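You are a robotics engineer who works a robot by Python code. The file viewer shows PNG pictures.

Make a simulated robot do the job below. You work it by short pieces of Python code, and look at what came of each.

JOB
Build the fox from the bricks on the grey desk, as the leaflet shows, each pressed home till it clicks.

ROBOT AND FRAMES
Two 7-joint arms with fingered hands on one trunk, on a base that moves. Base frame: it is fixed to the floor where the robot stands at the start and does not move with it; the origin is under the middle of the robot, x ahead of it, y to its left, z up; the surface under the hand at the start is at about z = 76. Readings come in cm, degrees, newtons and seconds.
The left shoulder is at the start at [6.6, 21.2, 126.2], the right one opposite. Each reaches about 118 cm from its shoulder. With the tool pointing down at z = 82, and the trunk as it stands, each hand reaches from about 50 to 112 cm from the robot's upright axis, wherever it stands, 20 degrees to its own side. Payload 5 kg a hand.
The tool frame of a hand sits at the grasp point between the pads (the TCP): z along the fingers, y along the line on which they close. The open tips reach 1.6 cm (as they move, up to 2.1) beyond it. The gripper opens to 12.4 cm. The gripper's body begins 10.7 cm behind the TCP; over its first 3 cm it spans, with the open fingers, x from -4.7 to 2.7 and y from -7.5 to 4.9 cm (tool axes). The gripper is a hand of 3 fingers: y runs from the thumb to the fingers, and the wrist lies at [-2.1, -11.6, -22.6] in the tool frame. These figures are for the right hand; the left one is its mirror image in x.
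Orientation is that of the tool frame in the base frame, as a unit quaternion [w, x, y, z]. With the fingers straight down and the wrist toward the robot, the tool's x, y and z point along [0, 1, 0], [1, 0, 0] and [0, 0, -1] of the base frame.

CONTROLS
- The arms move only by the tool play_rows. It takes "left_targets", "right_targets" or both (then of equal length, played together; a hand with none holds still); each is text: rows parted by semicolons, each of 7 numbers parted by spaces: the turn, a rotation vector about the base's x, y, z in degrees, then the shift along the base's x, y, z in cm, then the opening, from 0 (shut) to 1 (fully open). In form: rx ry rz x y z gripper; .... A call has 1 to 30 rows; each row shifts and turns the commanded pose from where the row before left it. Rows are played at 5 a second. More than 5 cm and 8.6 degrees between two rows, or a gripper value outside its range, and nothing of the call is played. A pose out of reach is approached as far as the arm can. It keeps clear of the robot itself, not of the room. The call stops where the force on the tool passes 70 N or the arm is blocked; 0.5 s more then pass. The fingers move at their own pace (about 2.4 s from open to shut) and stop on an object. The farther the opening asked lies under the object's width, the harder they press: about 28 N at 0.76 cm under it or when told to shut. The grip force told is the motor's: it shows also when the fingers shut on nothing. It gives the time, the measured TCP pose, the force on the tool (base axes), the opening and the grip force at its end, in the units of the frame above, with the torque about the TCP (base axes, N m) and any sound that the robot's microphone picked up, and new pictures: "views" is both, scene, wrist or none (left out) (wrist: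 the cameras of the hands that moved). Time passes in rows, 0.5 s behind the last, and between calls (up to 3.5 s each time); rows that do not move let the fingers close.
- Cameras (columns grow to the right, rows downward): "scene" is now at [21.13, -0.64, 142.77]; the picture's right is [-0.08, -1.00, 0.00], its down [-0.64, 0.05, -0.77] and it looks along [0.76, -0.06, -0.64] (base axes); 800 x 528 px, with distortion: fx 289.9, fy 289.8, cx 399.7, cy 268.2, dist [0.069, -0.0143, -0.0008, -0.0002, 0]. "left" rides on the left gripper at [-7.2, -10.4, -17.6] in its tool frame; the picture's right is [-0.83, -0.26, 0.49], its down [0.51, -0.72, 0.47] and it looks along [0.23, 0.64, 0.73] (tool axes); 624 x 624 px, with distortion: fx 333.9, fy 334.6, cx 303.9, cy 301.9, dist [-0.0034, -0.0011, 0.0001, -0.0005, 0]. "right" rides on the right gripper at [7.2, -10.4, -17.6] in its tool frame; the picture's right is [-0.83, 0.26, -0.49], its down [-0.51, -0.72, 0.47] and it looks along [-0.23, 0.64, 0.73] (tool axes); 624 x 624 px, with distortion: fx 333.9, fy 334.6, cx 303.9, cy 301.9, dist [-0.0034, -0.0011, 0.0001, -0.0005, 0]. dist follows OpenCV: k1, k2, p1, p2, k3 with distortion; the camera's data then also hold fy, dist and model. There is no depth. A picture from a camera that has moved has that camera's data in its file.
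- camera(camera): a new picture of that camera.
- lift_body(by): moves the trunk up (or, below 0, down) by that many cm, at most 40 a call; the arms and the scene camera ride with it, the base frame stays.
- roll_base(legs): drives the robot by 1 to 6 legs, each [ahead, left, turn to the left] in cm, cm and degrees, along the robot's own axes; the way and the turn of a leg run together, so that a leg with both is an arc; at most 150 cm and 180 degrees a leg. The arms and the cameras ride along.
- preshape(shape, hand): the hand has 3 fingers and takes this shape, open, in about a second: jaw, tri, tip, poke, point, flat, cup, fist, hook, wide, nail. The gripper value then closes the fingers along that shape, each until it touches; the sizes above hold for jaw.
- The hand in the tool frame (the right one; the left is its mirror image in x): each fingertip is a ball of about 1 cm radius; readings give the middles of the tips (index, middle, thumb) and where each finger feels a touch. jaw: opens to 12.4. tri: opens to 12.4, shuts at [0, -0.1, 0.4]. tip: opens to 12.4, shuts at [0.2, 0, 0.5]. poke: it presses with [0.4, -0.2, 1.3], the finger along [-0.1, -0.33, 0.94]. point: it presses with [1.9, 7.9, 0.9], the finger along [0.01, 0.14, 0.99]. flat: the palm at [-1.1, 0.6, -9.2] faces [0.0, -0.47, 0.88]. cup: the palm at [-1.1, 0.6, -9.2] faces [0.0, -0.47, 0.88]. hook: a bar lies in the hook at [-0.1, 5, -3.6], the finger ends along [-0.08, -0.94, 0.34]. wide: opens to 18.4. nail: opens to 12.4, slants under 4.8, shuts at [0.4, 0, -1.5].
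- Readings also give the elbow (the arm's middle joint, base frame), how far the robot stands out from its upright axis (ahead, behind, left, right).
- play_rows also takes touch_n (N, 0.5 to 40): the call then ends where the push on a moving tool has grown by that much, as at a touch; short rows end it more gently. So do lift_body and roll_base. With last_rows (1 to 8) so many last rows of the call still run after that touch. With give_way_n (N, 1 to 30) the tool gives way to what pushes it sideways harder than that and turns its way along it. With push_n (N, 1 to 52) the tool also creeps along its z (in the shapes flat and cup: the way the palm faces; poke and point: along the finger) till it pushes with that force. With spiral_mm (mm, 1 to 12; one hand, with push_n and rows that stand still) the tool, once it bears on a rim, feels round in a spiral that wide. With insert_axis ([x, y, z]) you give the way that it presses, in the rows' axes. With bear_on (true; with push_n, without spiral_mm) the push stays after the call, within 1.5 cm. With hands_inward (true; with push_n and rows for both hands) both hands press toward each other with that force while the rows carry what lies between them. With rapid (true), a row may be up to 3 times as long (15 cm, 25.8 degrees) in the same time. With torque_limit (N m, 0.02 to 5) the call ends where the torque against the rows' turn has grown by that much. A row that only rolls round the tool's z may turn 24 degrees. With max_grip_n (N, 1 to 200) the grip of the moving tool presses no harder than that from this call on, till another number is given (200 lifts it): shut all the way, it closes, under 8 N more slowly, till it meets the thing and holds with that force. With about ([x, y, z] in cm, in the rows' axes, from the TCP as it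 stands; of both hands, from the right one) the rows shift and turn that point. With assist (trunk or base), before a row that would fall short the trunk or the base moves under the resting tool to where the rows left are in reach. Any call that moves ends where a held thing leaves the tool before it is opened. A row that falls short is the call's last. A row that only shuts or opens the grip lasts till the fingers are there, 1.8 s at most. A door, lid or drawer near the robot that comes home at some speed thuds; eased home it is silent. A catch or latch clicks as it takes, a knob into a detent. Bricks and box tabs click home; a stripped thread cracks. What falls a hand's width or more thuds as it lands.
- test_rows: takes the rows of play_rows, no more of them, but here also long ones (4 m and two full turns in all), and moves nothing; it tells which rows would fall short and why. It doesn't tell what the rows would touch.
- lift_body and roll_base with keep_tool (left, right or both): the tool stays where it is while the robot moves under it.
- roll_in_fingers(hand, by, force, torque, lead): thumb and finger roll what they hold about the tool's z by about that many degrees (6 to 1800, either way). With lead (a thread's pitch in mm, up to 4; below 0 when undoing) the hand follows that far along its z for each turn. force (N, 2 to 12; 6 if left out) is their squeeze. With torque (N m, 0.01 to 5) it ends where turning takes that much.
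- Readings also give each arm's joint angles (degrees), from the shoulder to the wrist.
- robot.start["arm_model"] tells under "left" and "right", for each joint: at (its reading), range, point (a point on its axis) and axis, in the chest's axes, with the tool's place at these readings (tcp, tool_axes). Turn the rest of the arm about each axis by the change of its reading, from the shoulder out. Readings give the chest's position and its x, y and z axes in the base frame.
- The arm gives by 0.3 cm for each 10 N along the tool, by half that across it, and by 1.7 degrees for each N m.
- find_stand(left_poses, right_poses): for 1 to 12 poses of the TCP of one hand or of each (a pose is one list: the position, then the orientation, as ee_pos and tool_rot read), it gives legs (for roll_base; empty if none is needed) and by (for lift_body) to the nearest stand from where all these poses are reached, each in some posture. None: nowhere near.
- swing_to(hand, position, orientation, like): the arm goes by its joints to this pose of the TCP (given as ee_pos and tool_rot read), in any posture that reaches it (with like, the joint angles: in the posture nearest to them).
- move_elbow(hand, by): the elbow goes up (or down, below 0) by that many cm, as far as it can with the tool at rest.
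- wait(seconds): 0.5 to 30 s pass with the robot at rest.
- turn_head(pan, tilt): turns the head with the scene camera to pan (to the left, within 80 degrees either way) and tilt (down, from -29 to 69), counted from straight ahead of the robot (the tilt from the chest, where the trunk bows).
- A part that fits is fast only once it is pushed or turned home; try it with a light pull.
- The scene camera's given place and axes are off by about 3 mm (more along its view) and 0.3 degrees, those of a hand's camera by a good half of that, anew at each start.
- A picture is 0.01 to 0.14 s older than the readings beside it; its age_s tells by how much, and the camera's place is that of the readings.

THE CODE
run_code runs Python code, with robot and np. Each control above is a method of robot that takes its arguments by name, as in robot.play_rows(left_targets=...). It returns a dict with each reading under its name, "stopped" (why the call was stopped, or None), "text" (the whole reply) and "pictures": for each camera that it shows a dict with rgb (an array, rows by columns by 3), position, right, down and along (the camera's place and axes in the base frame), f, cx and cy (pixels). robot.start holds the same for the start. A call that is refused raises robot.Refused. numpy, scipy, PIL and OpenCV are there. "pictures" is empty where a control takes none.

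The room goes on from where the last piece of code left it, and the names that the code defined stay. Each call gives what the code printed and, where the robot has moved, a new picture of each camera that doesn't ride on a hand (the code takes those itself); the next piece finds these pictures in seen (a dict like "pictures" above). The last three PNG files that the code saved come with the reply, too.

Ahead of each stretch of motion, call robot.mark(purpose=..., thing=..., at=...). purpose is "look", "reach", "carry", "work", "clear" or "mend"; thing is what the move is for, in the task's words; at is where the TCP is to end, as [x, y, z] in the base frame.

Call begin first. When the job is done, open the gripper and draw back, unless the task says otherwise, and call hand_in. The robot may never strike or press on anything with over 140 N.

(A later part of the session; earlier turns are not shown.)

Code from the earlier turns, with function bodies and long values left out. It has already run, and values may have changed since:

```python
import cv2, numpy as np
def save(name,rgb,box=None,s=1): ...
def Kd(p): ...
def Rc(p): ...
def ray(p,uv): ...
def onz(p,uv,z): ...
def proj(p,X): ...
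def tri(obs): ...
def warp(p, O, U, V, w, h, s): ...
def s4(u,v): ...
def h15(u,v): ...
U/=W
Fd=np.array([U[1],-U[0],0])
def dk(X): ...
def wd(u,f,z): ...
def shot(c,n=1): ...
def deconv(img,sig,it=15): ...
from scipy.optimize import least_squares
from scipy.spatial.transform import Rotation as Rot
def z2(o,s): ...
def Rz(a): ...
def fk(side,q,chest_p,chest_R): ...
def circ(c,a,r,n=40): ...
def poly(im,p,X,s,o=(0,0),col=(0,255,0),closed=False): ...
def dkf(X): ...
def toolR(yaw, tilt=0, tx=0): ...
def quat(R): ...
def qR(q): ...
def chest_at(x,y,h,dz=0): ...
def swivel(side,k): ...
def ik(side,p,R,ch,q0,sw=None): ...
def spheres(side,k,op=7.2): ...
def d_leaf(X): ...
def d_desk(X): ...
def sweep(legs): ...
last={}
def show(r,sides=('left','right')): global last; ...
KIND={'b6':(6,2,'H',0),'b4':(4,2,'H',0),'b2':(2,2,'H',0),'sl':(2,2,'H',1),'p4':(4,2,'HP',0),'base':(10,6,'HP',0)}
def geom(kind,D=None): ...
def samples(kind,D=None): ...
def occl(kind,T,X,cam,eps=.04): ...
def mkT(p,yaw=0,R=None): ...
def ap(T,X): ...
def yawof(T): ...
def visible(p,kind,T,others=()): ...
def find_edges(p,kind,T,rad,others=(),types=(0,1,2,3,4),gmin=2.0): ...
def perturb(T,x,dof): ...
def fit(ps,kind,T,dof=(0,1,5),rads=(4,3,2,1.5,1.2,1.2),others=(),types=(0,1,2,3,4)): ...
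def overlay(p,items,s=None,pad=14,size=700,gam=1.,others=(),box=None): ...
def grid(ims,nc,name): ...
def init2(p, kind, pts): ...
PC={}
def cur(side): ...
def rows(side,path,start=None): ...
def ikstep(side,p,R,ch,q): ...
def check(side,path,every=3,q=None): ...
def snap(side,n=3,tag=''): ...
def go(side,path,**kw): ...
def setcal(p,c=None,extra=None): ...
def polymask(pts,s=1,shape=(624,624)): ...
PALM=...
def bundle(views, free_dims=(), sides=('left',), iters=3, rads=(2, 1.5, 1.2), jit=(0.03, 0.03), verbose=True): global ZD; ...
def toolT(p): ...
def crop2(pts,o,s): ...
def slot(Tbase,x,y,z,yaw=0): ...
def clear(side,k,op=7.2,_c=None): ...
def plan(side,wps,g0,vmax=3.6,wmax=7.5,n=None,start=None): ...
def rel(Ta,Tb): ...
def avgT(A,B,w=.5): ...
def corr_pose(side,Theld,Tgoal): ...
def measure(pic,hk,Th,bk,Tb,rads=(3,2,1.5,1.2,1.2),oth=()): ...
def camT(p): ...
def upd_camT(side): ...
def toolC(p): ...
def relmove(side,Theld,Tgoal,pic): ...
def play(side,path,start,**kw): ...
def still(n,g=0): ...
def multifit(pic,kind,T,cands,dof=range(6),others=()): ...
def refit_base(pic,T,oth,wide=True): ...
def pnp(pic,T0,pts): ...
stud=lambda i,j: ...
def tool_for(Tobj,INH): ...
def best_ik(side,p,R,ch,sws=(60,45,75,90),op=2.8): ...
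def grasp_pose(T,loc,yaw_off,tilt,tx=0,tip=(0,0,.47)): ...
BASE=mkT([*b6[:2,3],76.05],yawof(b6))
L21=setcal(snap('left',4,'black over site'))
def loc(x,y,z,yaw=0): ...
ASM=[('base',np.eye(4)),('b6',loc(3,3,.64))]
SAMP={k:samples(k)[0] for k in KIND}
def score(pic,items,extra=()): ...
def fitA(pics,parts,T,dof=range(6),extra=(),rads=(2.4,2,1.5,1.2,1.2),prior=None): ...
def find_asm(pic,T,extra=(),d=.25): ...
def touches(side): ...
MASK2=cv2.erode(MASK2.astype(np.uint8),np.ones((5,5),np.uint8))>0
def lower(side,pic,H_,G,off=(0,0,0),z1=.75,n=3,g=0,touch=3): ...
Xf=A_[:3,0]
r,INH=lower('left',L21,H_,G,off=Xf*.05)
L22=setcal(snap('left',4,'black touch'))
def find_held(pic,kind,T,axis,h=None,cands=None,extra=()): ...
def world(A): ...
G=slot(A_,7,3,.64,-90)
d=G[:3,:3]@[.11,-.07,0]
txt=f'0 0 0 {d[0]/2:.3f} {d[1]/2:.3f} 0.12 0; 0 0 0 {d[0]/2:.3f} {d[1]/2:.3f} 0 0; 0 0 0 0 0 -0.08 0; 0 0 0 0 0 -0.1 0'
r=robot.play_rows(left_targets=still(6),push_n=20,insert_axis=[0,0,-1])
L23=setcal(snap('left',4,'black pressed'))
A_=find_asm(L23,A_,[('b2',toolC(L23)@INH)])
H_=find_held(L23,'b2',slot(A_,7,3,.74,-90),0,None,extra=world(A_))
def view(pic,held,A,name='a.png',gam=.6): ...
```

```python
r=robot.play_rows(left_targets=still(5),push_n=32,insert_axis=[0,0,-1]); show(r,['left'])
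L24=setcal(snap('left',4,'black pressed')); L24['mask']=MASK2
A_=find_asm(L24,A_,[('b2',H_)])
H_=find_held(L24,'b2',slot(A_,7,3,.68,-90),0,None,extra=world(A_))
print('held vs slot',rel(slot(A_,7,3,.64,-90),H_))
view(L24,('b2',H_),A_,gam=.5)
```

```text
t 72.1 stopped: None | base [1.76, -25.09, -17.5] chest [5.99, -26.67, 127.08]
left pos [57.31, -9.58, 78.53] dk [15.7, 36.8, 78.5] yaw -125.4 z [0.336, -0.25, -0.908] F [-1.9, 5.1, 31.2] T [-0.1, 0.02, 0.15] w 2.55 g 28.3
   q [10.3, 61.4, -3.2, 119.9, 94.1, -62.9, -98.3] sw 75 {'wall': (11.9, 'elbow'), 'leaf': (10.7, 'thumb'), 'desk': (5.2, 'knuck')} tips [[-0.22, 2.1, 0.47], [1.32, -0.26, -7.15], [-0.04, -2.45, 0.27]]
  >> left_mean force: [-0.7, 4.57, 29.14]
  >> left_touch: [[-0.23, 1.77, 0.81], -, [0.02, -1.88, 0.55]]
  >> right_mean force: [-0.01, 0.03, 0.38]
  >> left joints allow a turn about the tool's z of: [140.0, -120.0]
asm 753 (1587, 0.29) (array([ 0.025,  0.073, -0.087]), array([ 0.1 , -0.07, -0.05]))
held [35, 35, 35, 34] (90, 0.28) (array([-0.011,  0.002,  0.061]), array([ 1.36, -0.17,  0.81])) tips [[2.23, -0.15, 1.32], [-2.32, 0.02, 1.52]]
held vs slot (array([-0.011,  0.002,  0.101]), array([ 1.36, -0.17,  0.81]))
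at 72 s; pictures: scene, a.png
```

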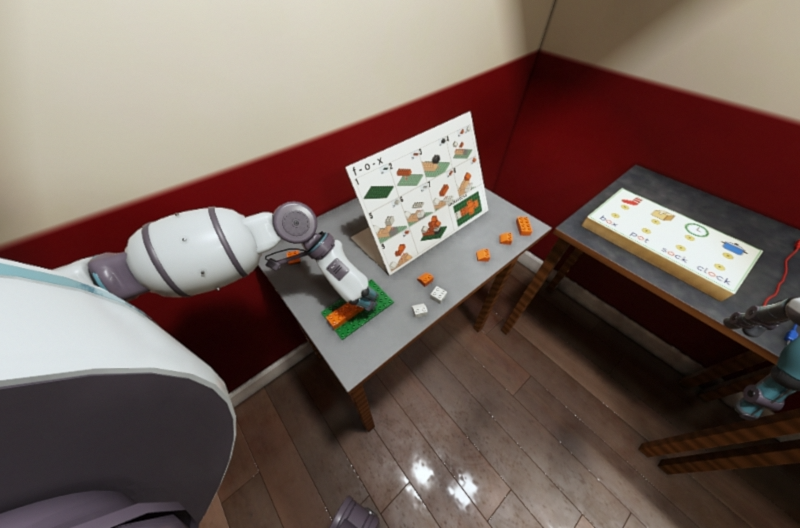

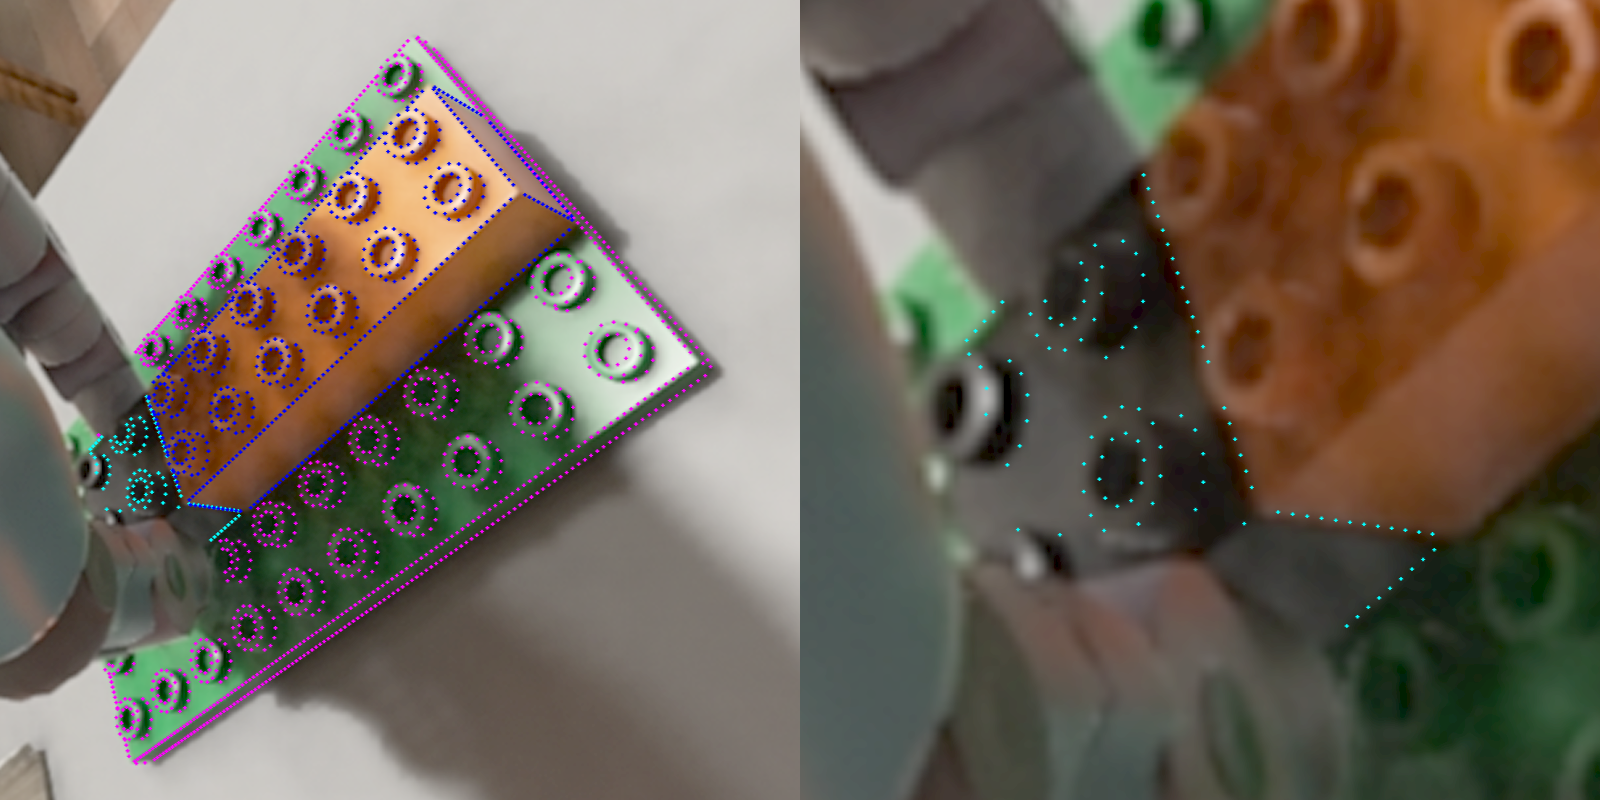

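```python
robot.mark(purpose='mend',thing='black 2x2 brick: grip higher to press it home',at=[57.3,-9.6,78.9])
r=robot.play_rows(left_targets=still(4),push_n=1.5,insert_axis=[0,0,-1]); show(r,['left'])
L25=setcal(snap('left',1,'')); print(toolC(L24)[:3,3].round(2),toolC(L25)[:3,3].round(2))
print('tips in slot',ap(np.linalg.inv(slot(A_,7,3,.64,-90))@toolC(L25),L25['tips']).round(2))
```

```text
t 73.1 stopped: None | base [1.76, -25.09, -17.6] chest [6.34, -26.85, 127.16]
left pos [57.33, -9.77, 78.62] dk [15.9, 37.0, 78.6] yaw -125.51 z [0.332, -0.247, -0.91] F [-0.7, 1.5, 3.3] T [-0.04, 0.04, 0.07] w 2.54 g 27.9
   q [10.5, 61.6, -3.2, 120.2, 94.1, -63.2, -97.9] sw 75 {'wall': (11.7, 'elbow'), 'leaf': (10.4, 'thumb'), 'desk': (5.4, 'knuck')} tips [[-0.22, 2.1, 0.47], [1.32, -0.26, -7.15], [-0.13, -2.42, 0.32]]
  >> left_mean force: [-0.15, 1.65, 10.43]
  >> left_touch: [[-0.16, 1.53, 0.5], -, [-0.15, -1.54, 0.32]]
  >> right_mean force: [0.01, -0.09, 0.06]
  >> left joints allow a turn about the tool's z of: [130.0, -120.0]
[57.17 -9.59 78.51] [57.18 -9.59 78.57]
tips in slot [[ 2.2  -0.16  1.48]
 [-0.29 -1.87  9.02]
 [-2.32 -0.11  1.58]]
at 73 s; pictures: scene
```

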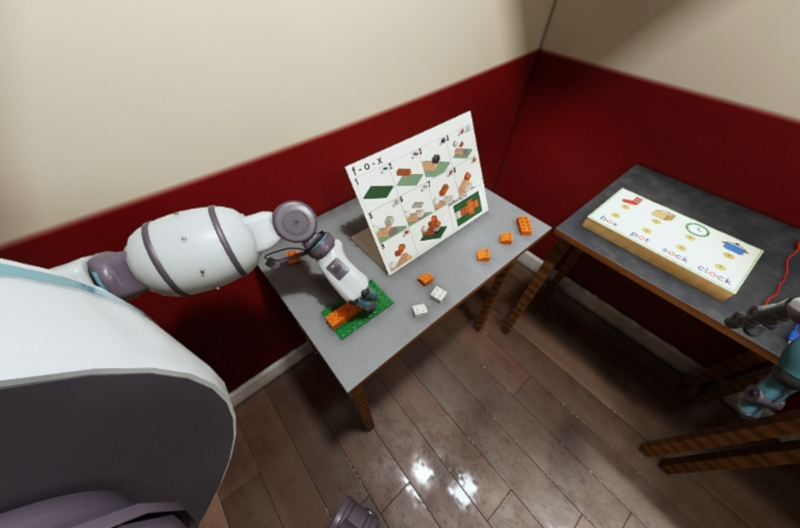

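```python
d=Xf*.08
txt=f'0 0 0 0 0 0.08 0; 0 0 0 0 0 0 0.29; 0 0 0 {d[0]:.3f} {d[1]:.3f} 0.37 0.29; 0 0 0 0 0 0 0.29; 0 0 0 0 0 0 0; 0 0 0 0 0 0 0; 0 0 0 0 0 0 0; 0 0 0 0 0 0 0'
r=robot.play_rows(left_targets=txt); show(r,['left'])
L26=setcal(snap('left',2,'regrip')); L26['mask']=MASK2
A_=find_asm(L26,A_,[('b2',H_)])
print('tips in slot',ap(np.linalg.inv(slot(A_,7,3,.64,-90))@toolC(L26),L26['tips']).round(2))
view(L26,('b2',slot(A_,7,3,.74,-90)),A_,gam=.5)
```

```text
t 76.5 stopped: None | base [1.76, -25.09, -17.5] chest [6.35, -26.84, 127.18]
left pos [57.38, -9.82, 78.89] dk [15.9, 37.0, 78.9] yaw -125.64 z [0.331, -0.249, -0.91] F [1.0, 0.4, 0.9] T [-0.06, 0.03, 0.06] w 2.54 g 27.8
   q [10.8, 61.7, -3.2, 120.4, 94.3, -63.4, -97.6] sw 75 {'wall': (11.6, 'elbow'), 'leaf': (10.4, 'thumb'), 'desk': (5.8, 'knuck')} tips [[-0.2, 2.1, 0.47], [1.17, -0.44, -6.94], [-0.04, -2.37, 0.31]]
  >> left_mean force: [0.07, -0.15, 0.31]
  >> left_touch: [[-0.33, 1.5, 0.46], -, [-0.08, -1.64, 0.32]]
  >> right_mean force: [-0.08, 0.02, -0.06]
  >> left joints allow a turn about the tool's z of: [130.0, -120.0]
asm 504 (1613, 0.28) (array([0.178, 0.066, 0.197]), array([ 0.28, -0.12, -2.24]))
tips in slot [[ 2.17  0.12  1.84]
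 [-0.49 -1.79  9.1 ]
 [-2.31  0.04  1.95]]
at 77 s; pictures: scene, a.png
```

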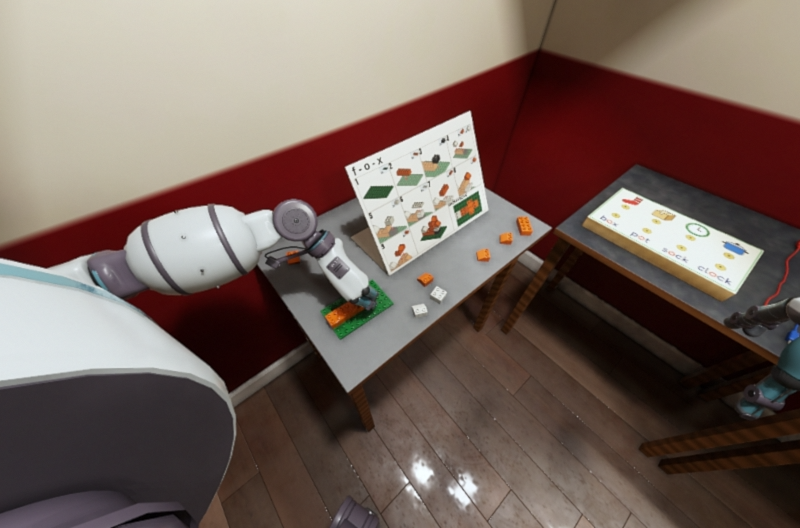

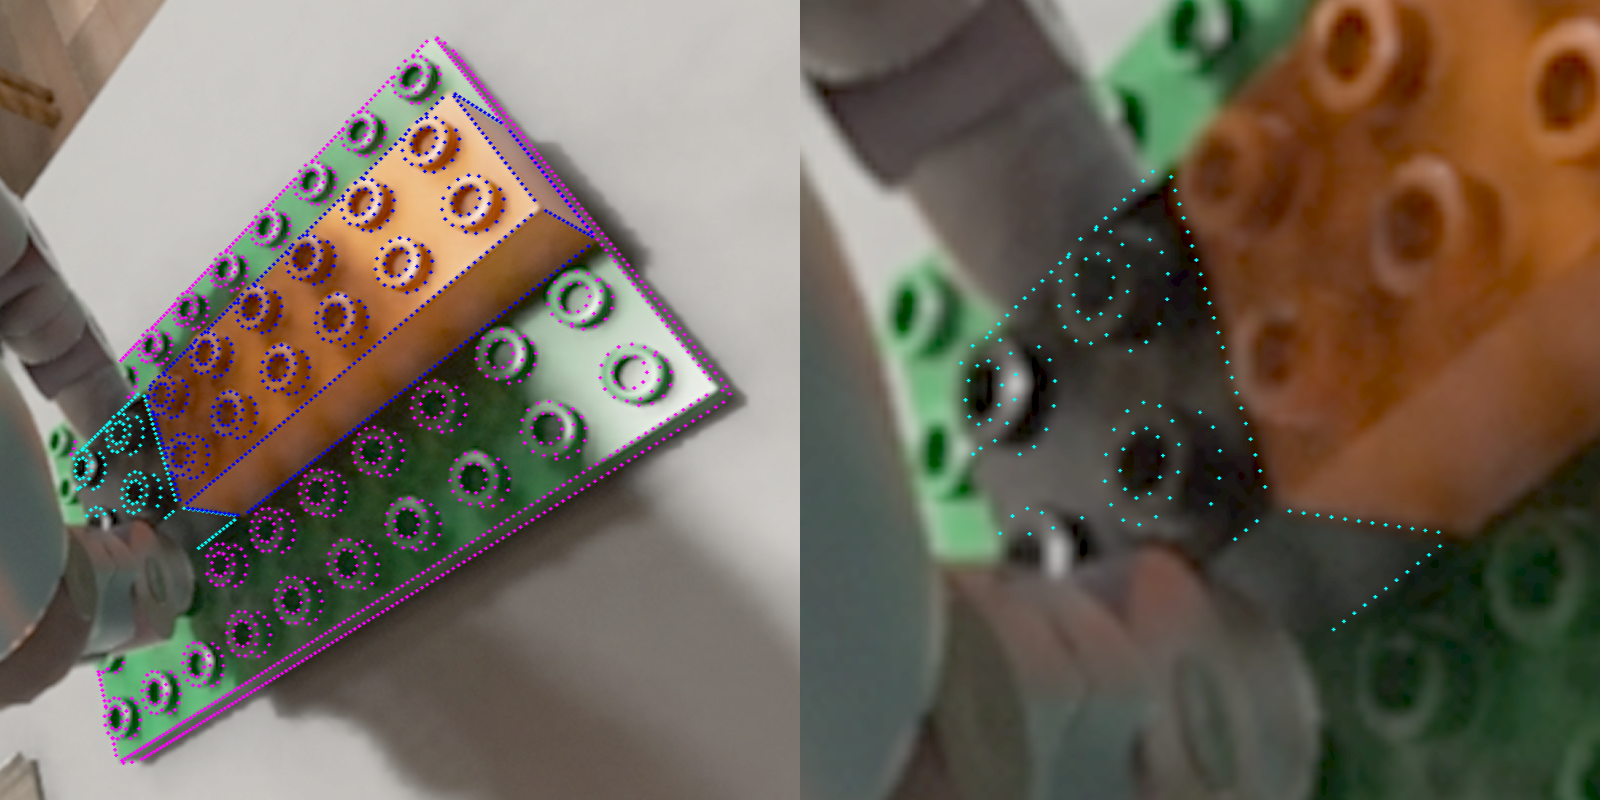

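```python
robot.mark(purpose='work',thing='press the black 2x2 brick home (step 3)',at=[57.4,-9.8,78.7])
r=robot.play_rows(left_targets=still(5),push_n=22,insert_axis=[0,0,-1]); show(r,['left'])
L27=setcal(snap('left',3,'black pressed')); L27['mask']=MASK2
A_=find_asm(L27,A_,[('b2',slot(A_,7,3,.64,-90))])
H_=find_held(L27,'b2',slot(A_,7,3,.68,-90),0,None,extra=world(A_))
print('held vs slot',rel(slot(A_,7,3,.64,-90),H_))
view(L27,('b2',H_),A_,gam=.5)
```

```text
t 77.7 stopped: None | base [1.77, -25.09, -17.5] chest [6.13, -26.68, 127.2]
left pos [57.2, -9.89, 78.65] dk [15.8, 37.2, 78.6] yaw -125.65 z [0.332, -0.252, -0.909] F [0.5, 1.8, 22.3] T [-0.14, 0.1, 0.09] w 2.56 g 27.7
   q [10.6, 61.5, -3.3, 120.1, 94.2, -63.2, -98.1] sw 75 {'wall': (11.7, 'elbow'), 'leaf': (10.6, 'thumb'), 'desk': (5.5, 'knuck')} tips [[-0.17, 2.11, 0.57], [1.19, -0.34, -7.11], [0.12, -2.28, 0.24]]
  >> left_mean force: [0.07, 1.39, 15.15]
  >> left_touch: [[-0.2, 1.58, 0.55], -, [0.1, -1.53, 0.25]]
  >> right_mean force: [0.02, -0.23, 0.25]
  >> left joints allow a turn about the tool's z of: [130.0, -120.0]
  >> heard: click
asm 779 (1617, 0.28) (array([-0.11 , -0.047, -0.118]), array([-0.3 ,  0.07, -0.22]))
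held [39, 39, 39, 37] (95, 0.3) (array([ 0.022,  0.098, -0.058]), array([1.17, 0.69, 0.59])) tips [[2.15, 0.07, 1.58], [-2.25, 0.09, 1.87]]
held vs slot (array([ 0.022,  0.098, -0.018]), array([1.17, 0.69, 0.59]))
at 78 s; pictures: scene, a.png
```

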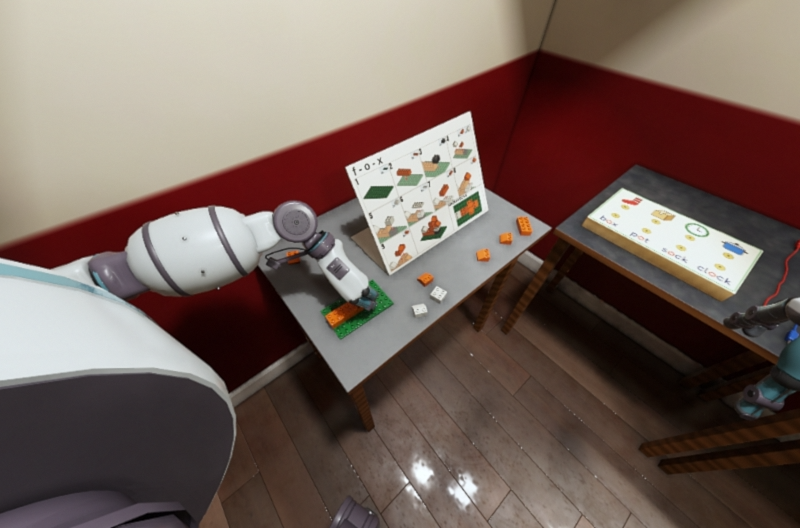

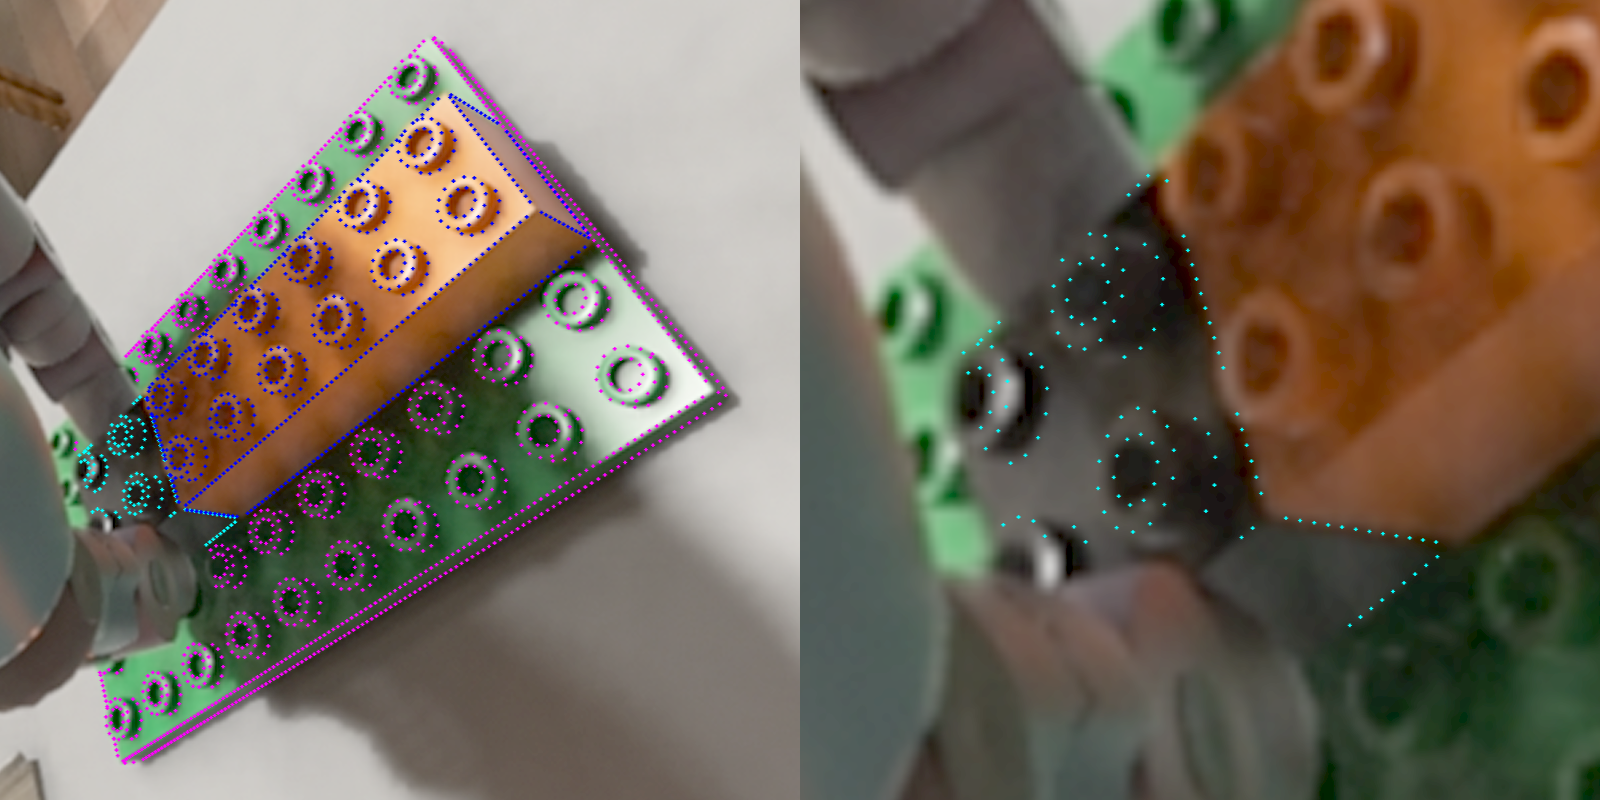

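```python
ASM.append(('b2',loc(7,3,.64))); A_=mkT([*A_[:2,3],76.03],yawof(A_))
def release(side,pic,F,gopen=.4,comp=.042):
    Tt=toolC(pic); p,R=Tt[:3,3],Tt[:3,:3]; dz=F*comp
    start=(p-[0,0,dz],R); return start,[(p-[0,0,dz/2],R,0),(p,R,0),(p,R,gopen)],(p,R)
Tl=mkT([*PC['tail'][1][:2,3],76.03],yawof(PC['tail'][1]))
pg,Rg=grasp_pose(Tl,[-.1,0,1.28],-90,0,tip=(-.1,0,.48))
start,pre,s1=release('left',L27,22)
path=plan('left',[(s1[0]+[0,0,3.0],s1[1],.4),(pg+[0,0,4.6]-U*2.5-Fd*3,toolR(-82,6),.4),(pg+[0,0,2.6],Rg,.4)],.4,start=s1)
q=check('left',path,3)
robot.mark(purpose='reach',thing='white slope (tail, step 4)',at=pg.round(1).tolist())
r=play('left',pre+path,start)
L28=setcal(snap('left',3,'hover tail'))
T3,q=fit(L28,'sl',Tl,rads=(4,3,2,1.5,1.2,1.2)); T4,q2=fit(L28,'sl',T3,dof=(0,1,2,5),rads=(2,1.5,1.2,1.2)); print(rel(Tl,T3),rel(Tl,T4),q,q2)
grid([overlay(L28,[('sl',T3)],gam=.9,size=700,pad=40)],1,'a.png'); save('l.png',L28['rgb'],None,1.5)
```

```text
0 [15.8, 37.0, 80.1] err 0.0 sw 75 [11.0, 62.0, -2.0, 121.0, 95.0, -63.0, -97.0] {'wall': (11.4, 'elbow'), 'leaf': (10.7, 'thumb'), 'desk': (6.8, 'knuck')}
   3 [17.0, 38.7, 82.2] err 0.0 sw 74 [13.0, 63.0, -4.0, 125.0, 88.0, -60.0, -73.0] {'wall': (10.9, 'elbow'), 'leaf': (11.3, 'thumb'), 'desk': (9.3, 'knuck')}
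   6 [20.4, 43.3, 82.4] err 0.0 sw 65 [24.0, 56.0, -14.0, 128.0, 70.0, -64.0, -38.0] {'wall': (12.6, 'elbow'), 'leaf': (12.5, 'thumb'), 'desk': (9.8, 'knuck')}
   9 [23.1, 46.8, 81.3] err 0.0 sw 55 [27.0, 48.0, -17.0, 129.0, 54.0, -70.0, -11.0] {'wall': (16.6, 'elbow'), 'leaf': (14.3, 'thumb'), 'desk': (8.8, 'knuck')}
   11 [24.0, 47.8, 80.4] err 0.0 sw 52 [27.0, 44.0, -18.0, 129.0, 48.0, -71.0, -4.0] {'wall': (18.4, 'elbow'), 'leaf': (14.7, 'thumb'), 'desk': (7.9, 'knuck')}
  worst {'wall': (10.9, 'elbow', 1), 'leaf': (10.7, 'thumb', 0), 'desk': (6.8, 'knuck', 0)} rows 12
t 82.0 stopped: None | base [1.76, -25.09, -17.5] chest [6.34, -26.75, 127.19]
left pos [57.82, -23.25, 80.47] dk [24.1, 47.7, 80.5] yaw -62.35 z [-0.012, -0.003, -1.0] F [0.5, -0.2, 0.2] T [0.02, 0.02, 0.0] w 4.9 g 0.0
   q [27.4, 44.1, -17.1, 128.5, 49.4, -71.7, -5.2] sw 51 {'wall': (18.5, 'elbow'), 'leaf': (14.7, 'thumb'), 'desk': (8.0, 'knuck')} tips [[0.06, 3.35, 0.46], [1.22, -0.36, -5.76], [0.09, -3.63, 0.43]]
  >> left joints allow a turn about the tool's z of: [210.0, -140.0]
(array([0.012, 0.102, 0.   ]), array([ 0.  ,  0.  , -0.24])) (array([-0.029,  0.168,  0.129]), array([ 0.  ,  0.  , -0.27])) (188, 0.36) (190, 0.38)
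at 82 s; pictures: scene, a.png, l.png
```

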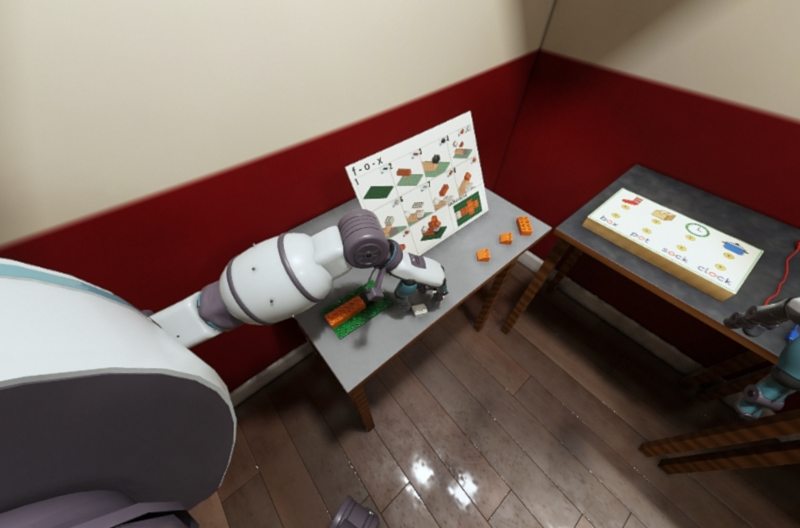

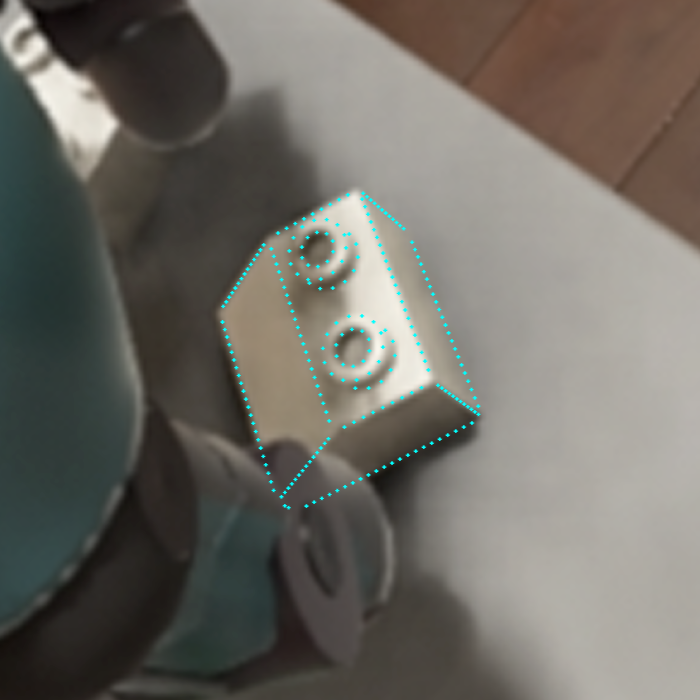

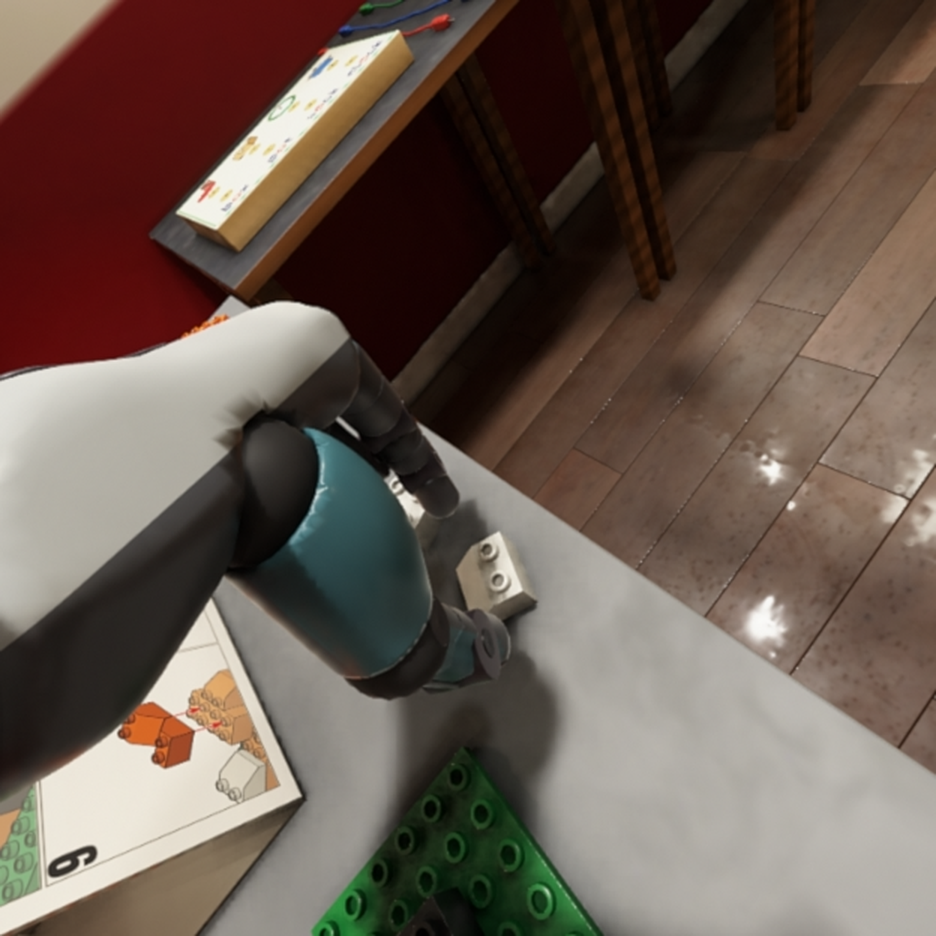

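```python
def grab(side,pic,pg,Rg,g=.4,settle=3,**kw):
    Tt=toolC(pic); start=(Tt[:3,3],Tt[:3,:3])
    path=plan(side,[(pg,Rg,g)],g,n=3,start=start)
    return play(side,path+[(pg,Rg,g),(pg,Rg,0)]+[(pg,Rg,0)]*settle,start,**kw)
Tl=avgT(T3,T4,.3); Tl[2,3]=76.04
pg,Rg=grasp_pose(Tl,[-.1,0,1.32],-90,0,tip=(-.08,-.1,.48))
r=grab('left',L28,pg,Rg)
L29=setcal(snap('left',3,'grip tail')); L29['mask']=MASK2
H_=find_held(L29,'sl',Tl,1,1.38)
grid([overlay(L29,[('sl',H_)],gam=.9,size=700,pad=25)],1,'a.png')
```

```text
t 85.2 stopped: None | base [1.76, -25.09, -17.5] chest [6.33, -26.74, 127.19]
left pos [57.66, -23.33, 77.66] dk [24.0, 47.9, 77.7] yaw -61.87 z [0.002, -0.001, -1.0] F [0.0, 0.0, -0.3] T [-0.04, 0.01, 0.03] w 2.49 g 27.8
   q [25.5, 43.4, -18.0, 126.9, 46.8, -68.8, -6.3] sw 51 {'wall': (19.3, 'elbow'), 'leaf': (13.6, 'thumb'), 'desk': (5.3, 'knuck')} tips [[-0.19, 2.32, 0.49], [1.2, -0.43, -6.99], [-0.02, -2.25, 0.31]]
  >> left_mean force: [-0.02, 0.04, 0.06]
  >> left_touch: [[-0.09, 1.61, 0.42], -, [-0.02, -1.52, 0.28]]
  >> right_mean force: [0.05, 0.04, 0.02]
  >> left joints allow a turn about the tool's z of: [210.0, -150.0]
held [85, 84, 84, 84] (137, 0.24) (array([ 0.108, -0.27 , -0.003]), array([ 0.54, -1.62, -1.74])) tips [[-0.24, -2.23, 1.29], [-0.22, 2.35, 1.41]]
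at 85 s; pictures: scene, a.png
```

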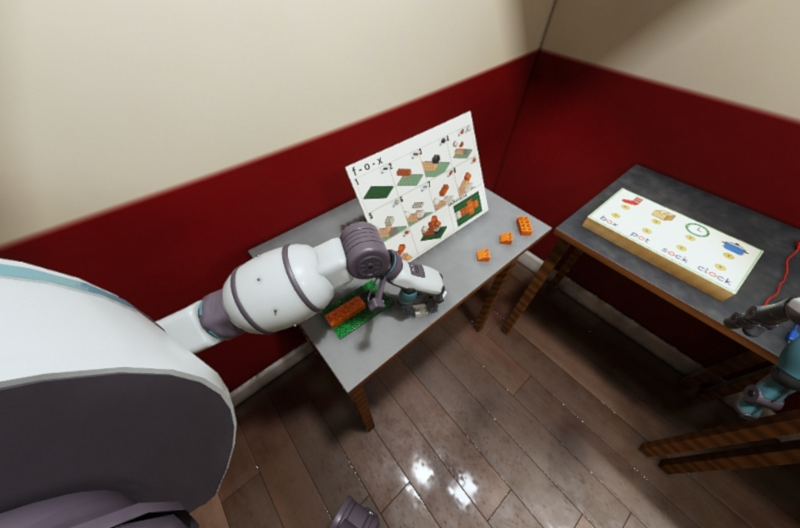

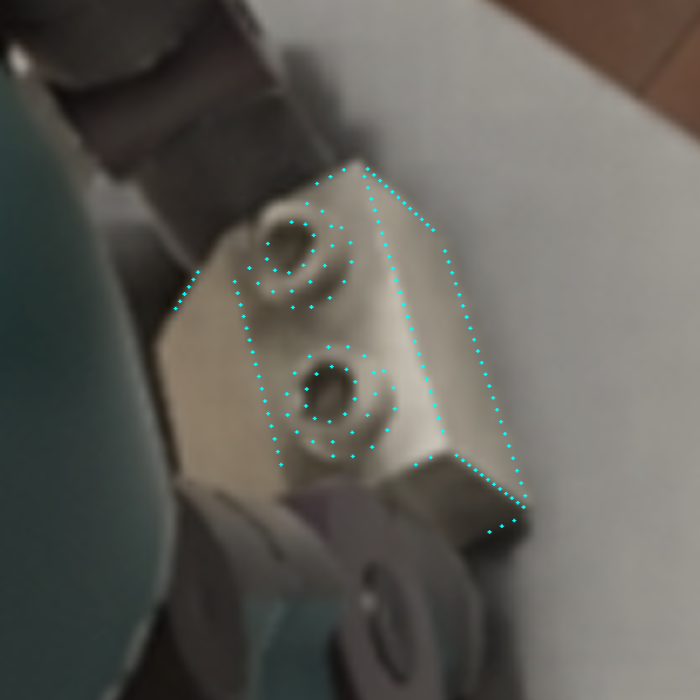

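```python
Z1=.64+1.92; Z2=Z1+1.92; Z3=Z2+.64; Z4=Z3+1.92
INH=np.linalg.inv(toolC(L29))@H_
ph,Rh=tool_for(slot(A_,1,3,Z1+1.3,0),INH)
Tt=toolC(L29); start=(Tt[:3,3],Tt[:3,:3])
path=plan('left',[(start[0]+[0,0,2.8]-U*1,toolR(-66,0),0),(wd(13,42.5,83.3),toolR(-100,0),0),(ph+[0,0,.7]+Fd*.8+U*.8,Rh,0),(ph,Rh,0)],0,start=start)
q=check('left',path,3)
robot.mark(purpose='carry',thing='white slope to the tail end (step 4)',at=(ph-[0,0,1.3]).round(1).tolist())
r=play('left',path,start)
L30=setcal(snap('left',4,'tail over site')); L30['mask']=MASK2
H_=find_held(L30,'sl',toolC(L30)@INH,1,1.35)
A_=find_asm(L30,A_,[('sl',H_)])
print('held vs slot',rel(slot(A_,1,3,Z1,0),H_))
view(L30,('sl',H_),A_,gam=.8)
```

```text
0 [23.7, 47.9, 78.9] err 0.0 sw 52 [26.0, 44.0, -18.0, 128.0, 49.0, -70.0, -7.0] {'wall': (18.7, 'elbow'), 'leaf': (14.1, 'thumb'), 'desk': (6.4, 'knuck')}
   3 [18.9, 46.3, 82.5] err 0.0 sw 62 [25.0, 54.0, -15.0, 130.0, 68.0, -68.0, -24.0] {'wall': (13.6, 'elbow'), 'leaf': (15.2, 'thumb'), 'desk': (10.0, 'knuck')}
   6 [12.6, 42.2, 83.3] err 0.0 sw 74 [18.0, 64.0, -9.0, 128.0, 88.0, -68.0, -51.0] {'wall': (9.8, 'elbow'), 'leaf': (13.7, 'wrist'), 'desk': (10.8, 'knuck')}
   9 [7.9, 38.1, 82.6] err 0.0 sw 81 [16.0, 69.0, -8.0, 124.0, 100.0, -77.0, -75.0] {'wall': (8.3, 'elbow'), 'leaf': (11.4, 'wrist'), 'desk': (10.1, 'knuck')}
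   11 [6.1, 36.4, 81.6] err 0.0 sw 84 [12.0, 71.0, -6.0, 122.0, 102.0, -78.0, -81.0] {'wall': (8.0, 'elbow'), 'leaf': (11.6, 'wrist'), 'desk': (9.1, 'knuck')}
  worst {'wall': (8.0, 'elbow', 10), 'leaf': (11.4, 'wrist', 9), 'desk': (6.4, 'knuck', 0)} rows 12
t 88.1 stopped: None | base [1.76, -25.09, -17.5] chest [6.29, -26.79, 127.17]
left pos [49.79, -3.74, 81.72] dk [6.2, 36.4, 81.7] yaw -126.0 z [-0.022, 0.009, -1.0] F [0.7, -0.6, -0.2] T [0.01, -0.01, 0.06] w 2.48 g 28.2
   q [12.1, 69.8, -4.8, 122.3, 100.6, -79.4, -80.9] sw 82 {'wall': (8.4, 'elbow'), 'leaf': (11.6, 'wrist'), 'desk': (9.3, 'knuck')} tips [[-0.19, 2.32, 0.49], [1.3, -0.34, -7.15], [-0.02, -2.25, 0.31]]
  >> left_touch: [[-0.07, 1.57, 0.55], -, [0.0, -1.47, 0.3]]
  >> left joints allow a turn about the tool's z of: [140.0, -100.0]
held [98, 98, 98, 98] (141, 0.22) (array([-0.077,  0.05 , -0.014]), array([1.02, 2.06, 0.5 ])) tips [[-0.23, -2.25, 1.34], [-0.17, 2.32, 1.38]]
asm 571 (1049, 0.29) (array([0.051, 0.02 , 0.084]), array([ 0.14,  0.19, -0.01]))
held vs slot (array([-0.083,  0.046,  1.377]), array([1.21, 1.74, 0.27]))
at 88 s; pictures: scene, a.png
```

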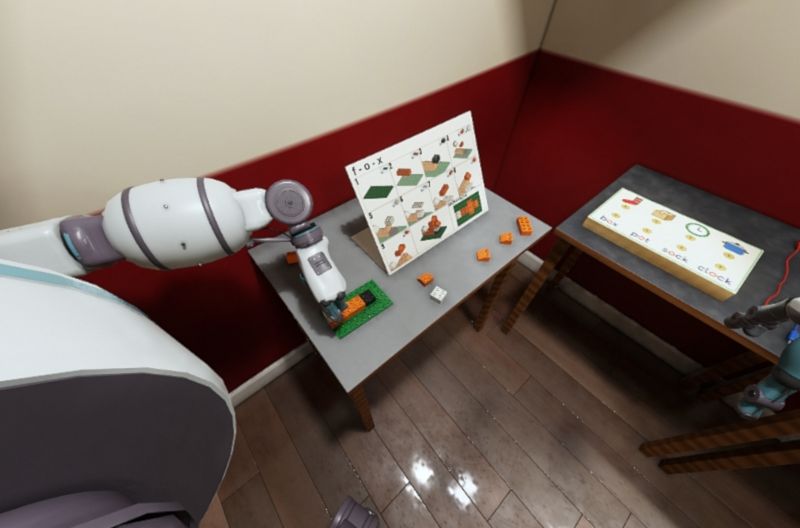

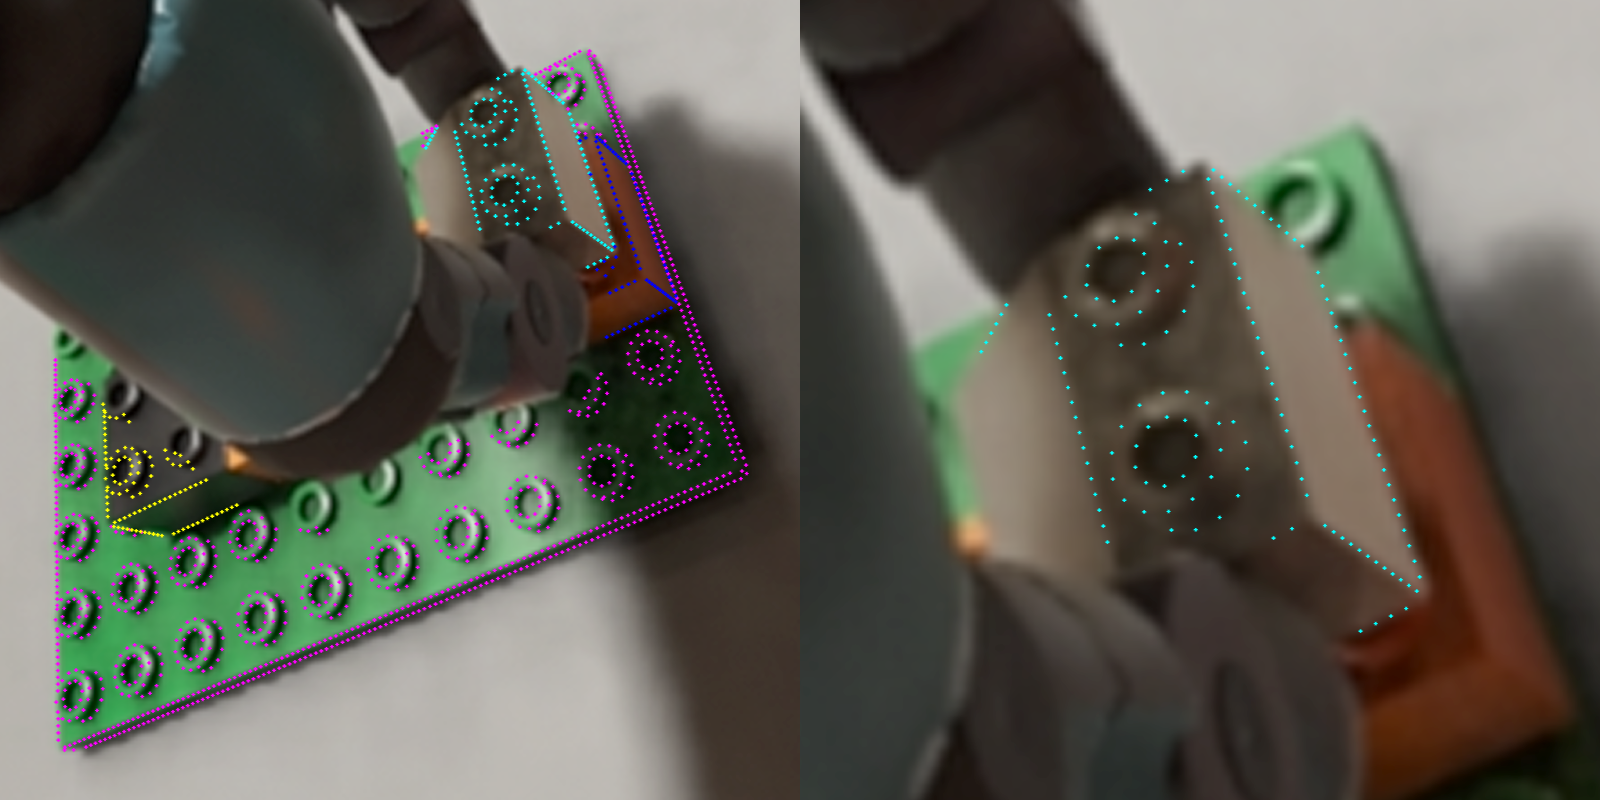

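```python
def soften(H,G,w=.5,zc=1.2):
    # keep the place of the point at height zc, take only part of the measured tilt
    D=Rot.from_matrix(G[:3,:3].T@H[:3,:3]).as_rotvec(); D[:2]*=w; T=np.eye(4); T[:3,:3]=G[:3,:3]@Rot.from_rotvec(D).as_matrix(); T[:3,3]=ap(H,[0,0,zc])-T[:3,:3]@[0,0,zc]; return T
G=slot(A_,1,3,Z1,0)
r,INH=lower('left',L30,soften(H_,G,.6),G,n=2)
L31=setcal(snap('left',4,'tail touch')); L31['mask']=MASK2
A_=find_asm(L31,A_,[('sl',toolC(L31)@INH)],d=.15); G=slot(A_,1,3,Z1,0)
H_=find_held(L31,'sl',toolC(L31)@INH,1,1.35,extra=world(A_))
print('pred vs slot',rel(G,toolC(L31)@INH)); print('held vs slot',rel(G,H_))
view(L31,('sl',H_),A_,gam=.8)
```

```text
t 90.0 stopped: stopped in row 7 (left hand): the force on the tool changed by as much as was asked; the commanded pose now lies on the row's line, as far along as the tool got | base [1.76, -25.09, -17.5] chest [6.31, -26.79, 127.17]
left pos [49.76, -3.73, 80.52] dk [6.2, 36.4, 80.5] yaw -125.89 z [-0.019, -0.006, -1.0] F [0.3, 0.7, 0.1] T [0.01, -0.01, -0.01] w 2.48 g 28.2
   q [11.3, 69.0, -4.9, 121.5, 100.2, -78.6, -82.5] sw 82 {'wall': (8.8, 'elbow'), 'leaf': (11.6, 'wrist'), 'desk': (8.2, 'knuck')} tips [[-0.2, 2.22, 0.49], [1.3, -0.34, -7.15], [-0.02, -2.25, 0.31]]
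  >> left_touch: [[-0.26, 1.56, 0.51], -, [0.02, -1.5, 0.27]]
  >> left joints allow a turn about the tool's z of: [130.0, -100.0]
  >> stopped in row 7 (left hand): the force on the tool changed by as much as was asked; the commanded pose now lies on the row's line, as far along as the tool got
asm 564 (1061, 0.29) (array([-0.142,  0.092, -0.106]), array([-0.1 , -0.22,  0.17]))
held [95, 94, 94, 94] (140, 0.24) (array([-0.025,  0.04 ,  0.036]), array([ 0.93,  0.45, -0.05])) tips [[-0.22, -2.17, 1.32], [-0.16, 2.3, 1.33]]
pred vs slot (array([ 0.033, -0.043,  0.242]), array([0.17, 0.44, 0.1 ]))
held vs slot (array([ 0.009, -0.003,  0.278]), array([1.1 , 0.89, 0.05]))
at 90 s; pictures: scene, a.png
```

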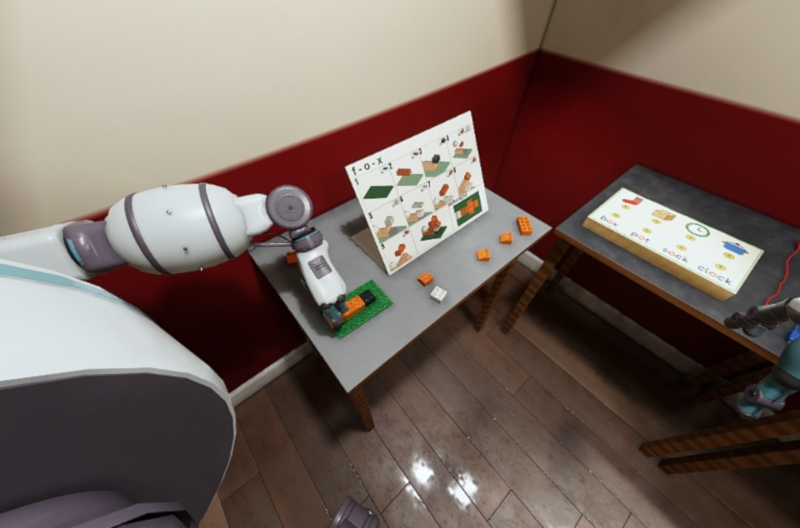

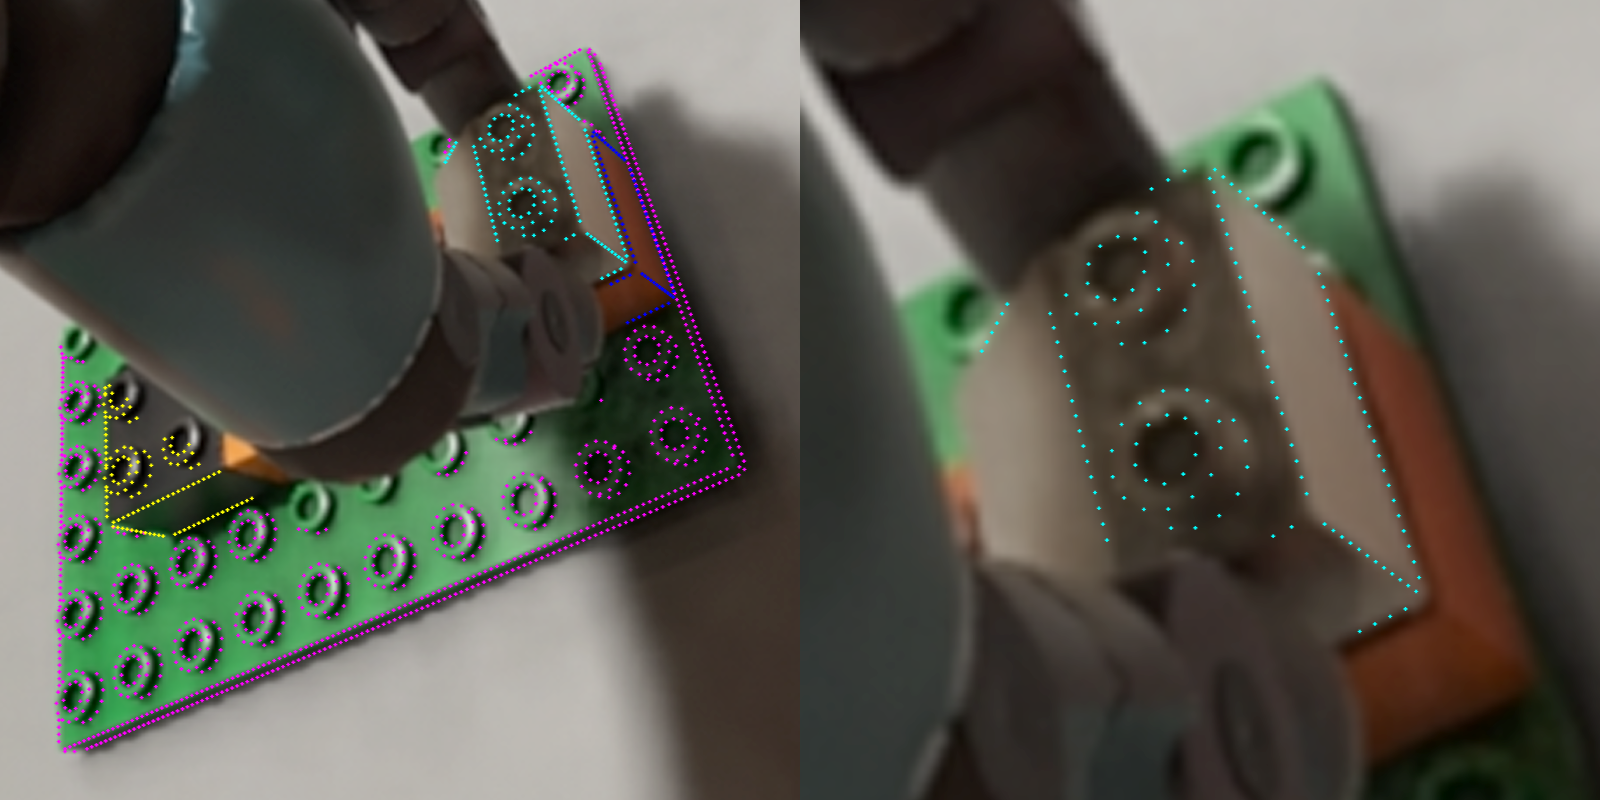

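```python
def press(side,F,n=6):
    r=robot.play_rows(**{side+'_targets':still(n)},push_n=F,insert_axis=[0,0,-1]); show(r,[side]); return r
def after(side,kind,x,y,z,yaw,axis,mask,gam=.8):
    global A_,H_
    pic=setcal(snap(side,3,'pressed')); pic['mask']=mask
    A_=find_asm(pic,A_,[(kind,slot(A_,x,y,z,yaw))],d=.15); G=slot(A_,x,y,z,yaw)
    H_=find_held(pic,kind,slot(A_,x,y,z+.05,yaw),axis,None,extra=world(A_)); print('held vs slot',rel(G,H_)); view(pic,(kind,H_),A_,gam=gam); return pic
robot.mark(purpose='work',thing='press the white slope home (step 4)',at=[49.8,-3.7,80.2])
r=press('left',22)
L32=after('left','sl',1,3,Z1,0,1,MASK2)
```

```text
t 91.4 stopped: None | base [1.89, -24.8, -17.5] chest [6.25, -26.77, 127.14]
left pos [49.79, -3.78, 80.18] dk [6.3, 36.4, 80.2] yaw -126.25 z [-0.013, -0.008, -1.0] F [-2.2, 2.4, 21.9] T [-0.01, 0.01, -0.01] w 2.55 g 27.6
   q [11.4, 68.6, -5.4, 121.1, 99.7, -78.6, -83.2] sw 82 {'wall': (8.9, 'elbow'), 'leaf': (11.6, 'wrist'), 'desk': (7.7, 'knuck')} tips [[-0.22, 2.36, 0.5], [1.3, -0.34, -7.15], [0.0, -2.19, 0.31]]
  >> left_mean force: [-0.46, 1.33, 14.85]
  >> left_touch: [[-0.21, 1.7, 0.45], -, [-0.02, -1.52, 0.27]]
  >> right_mean force: [-0.02, -0.07, -0.01]
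  >> left joints allow a turn about the tool's z of: [130.0, -110.0]
  >> heard: click
asm 582 (1047, 0.29) (array([-0.101, -0.023,  0.064]), array([0.01, 0.13, 0.  ]))
held [70, 69, 69, 69] (110, 0.25) (array([ 0.031, -0.097, -0.169]), array([-0.24,  0.28, -0.42])) tips [[-0.24, -2.23, 1.2], [-0.15, 2.33, 1.34]]
held vs slot (array([ 0.031, -0.097, -0.119]), array([-0.24,  0.28, -0.42]))
at 91 s; pictures: scene, a.png
```

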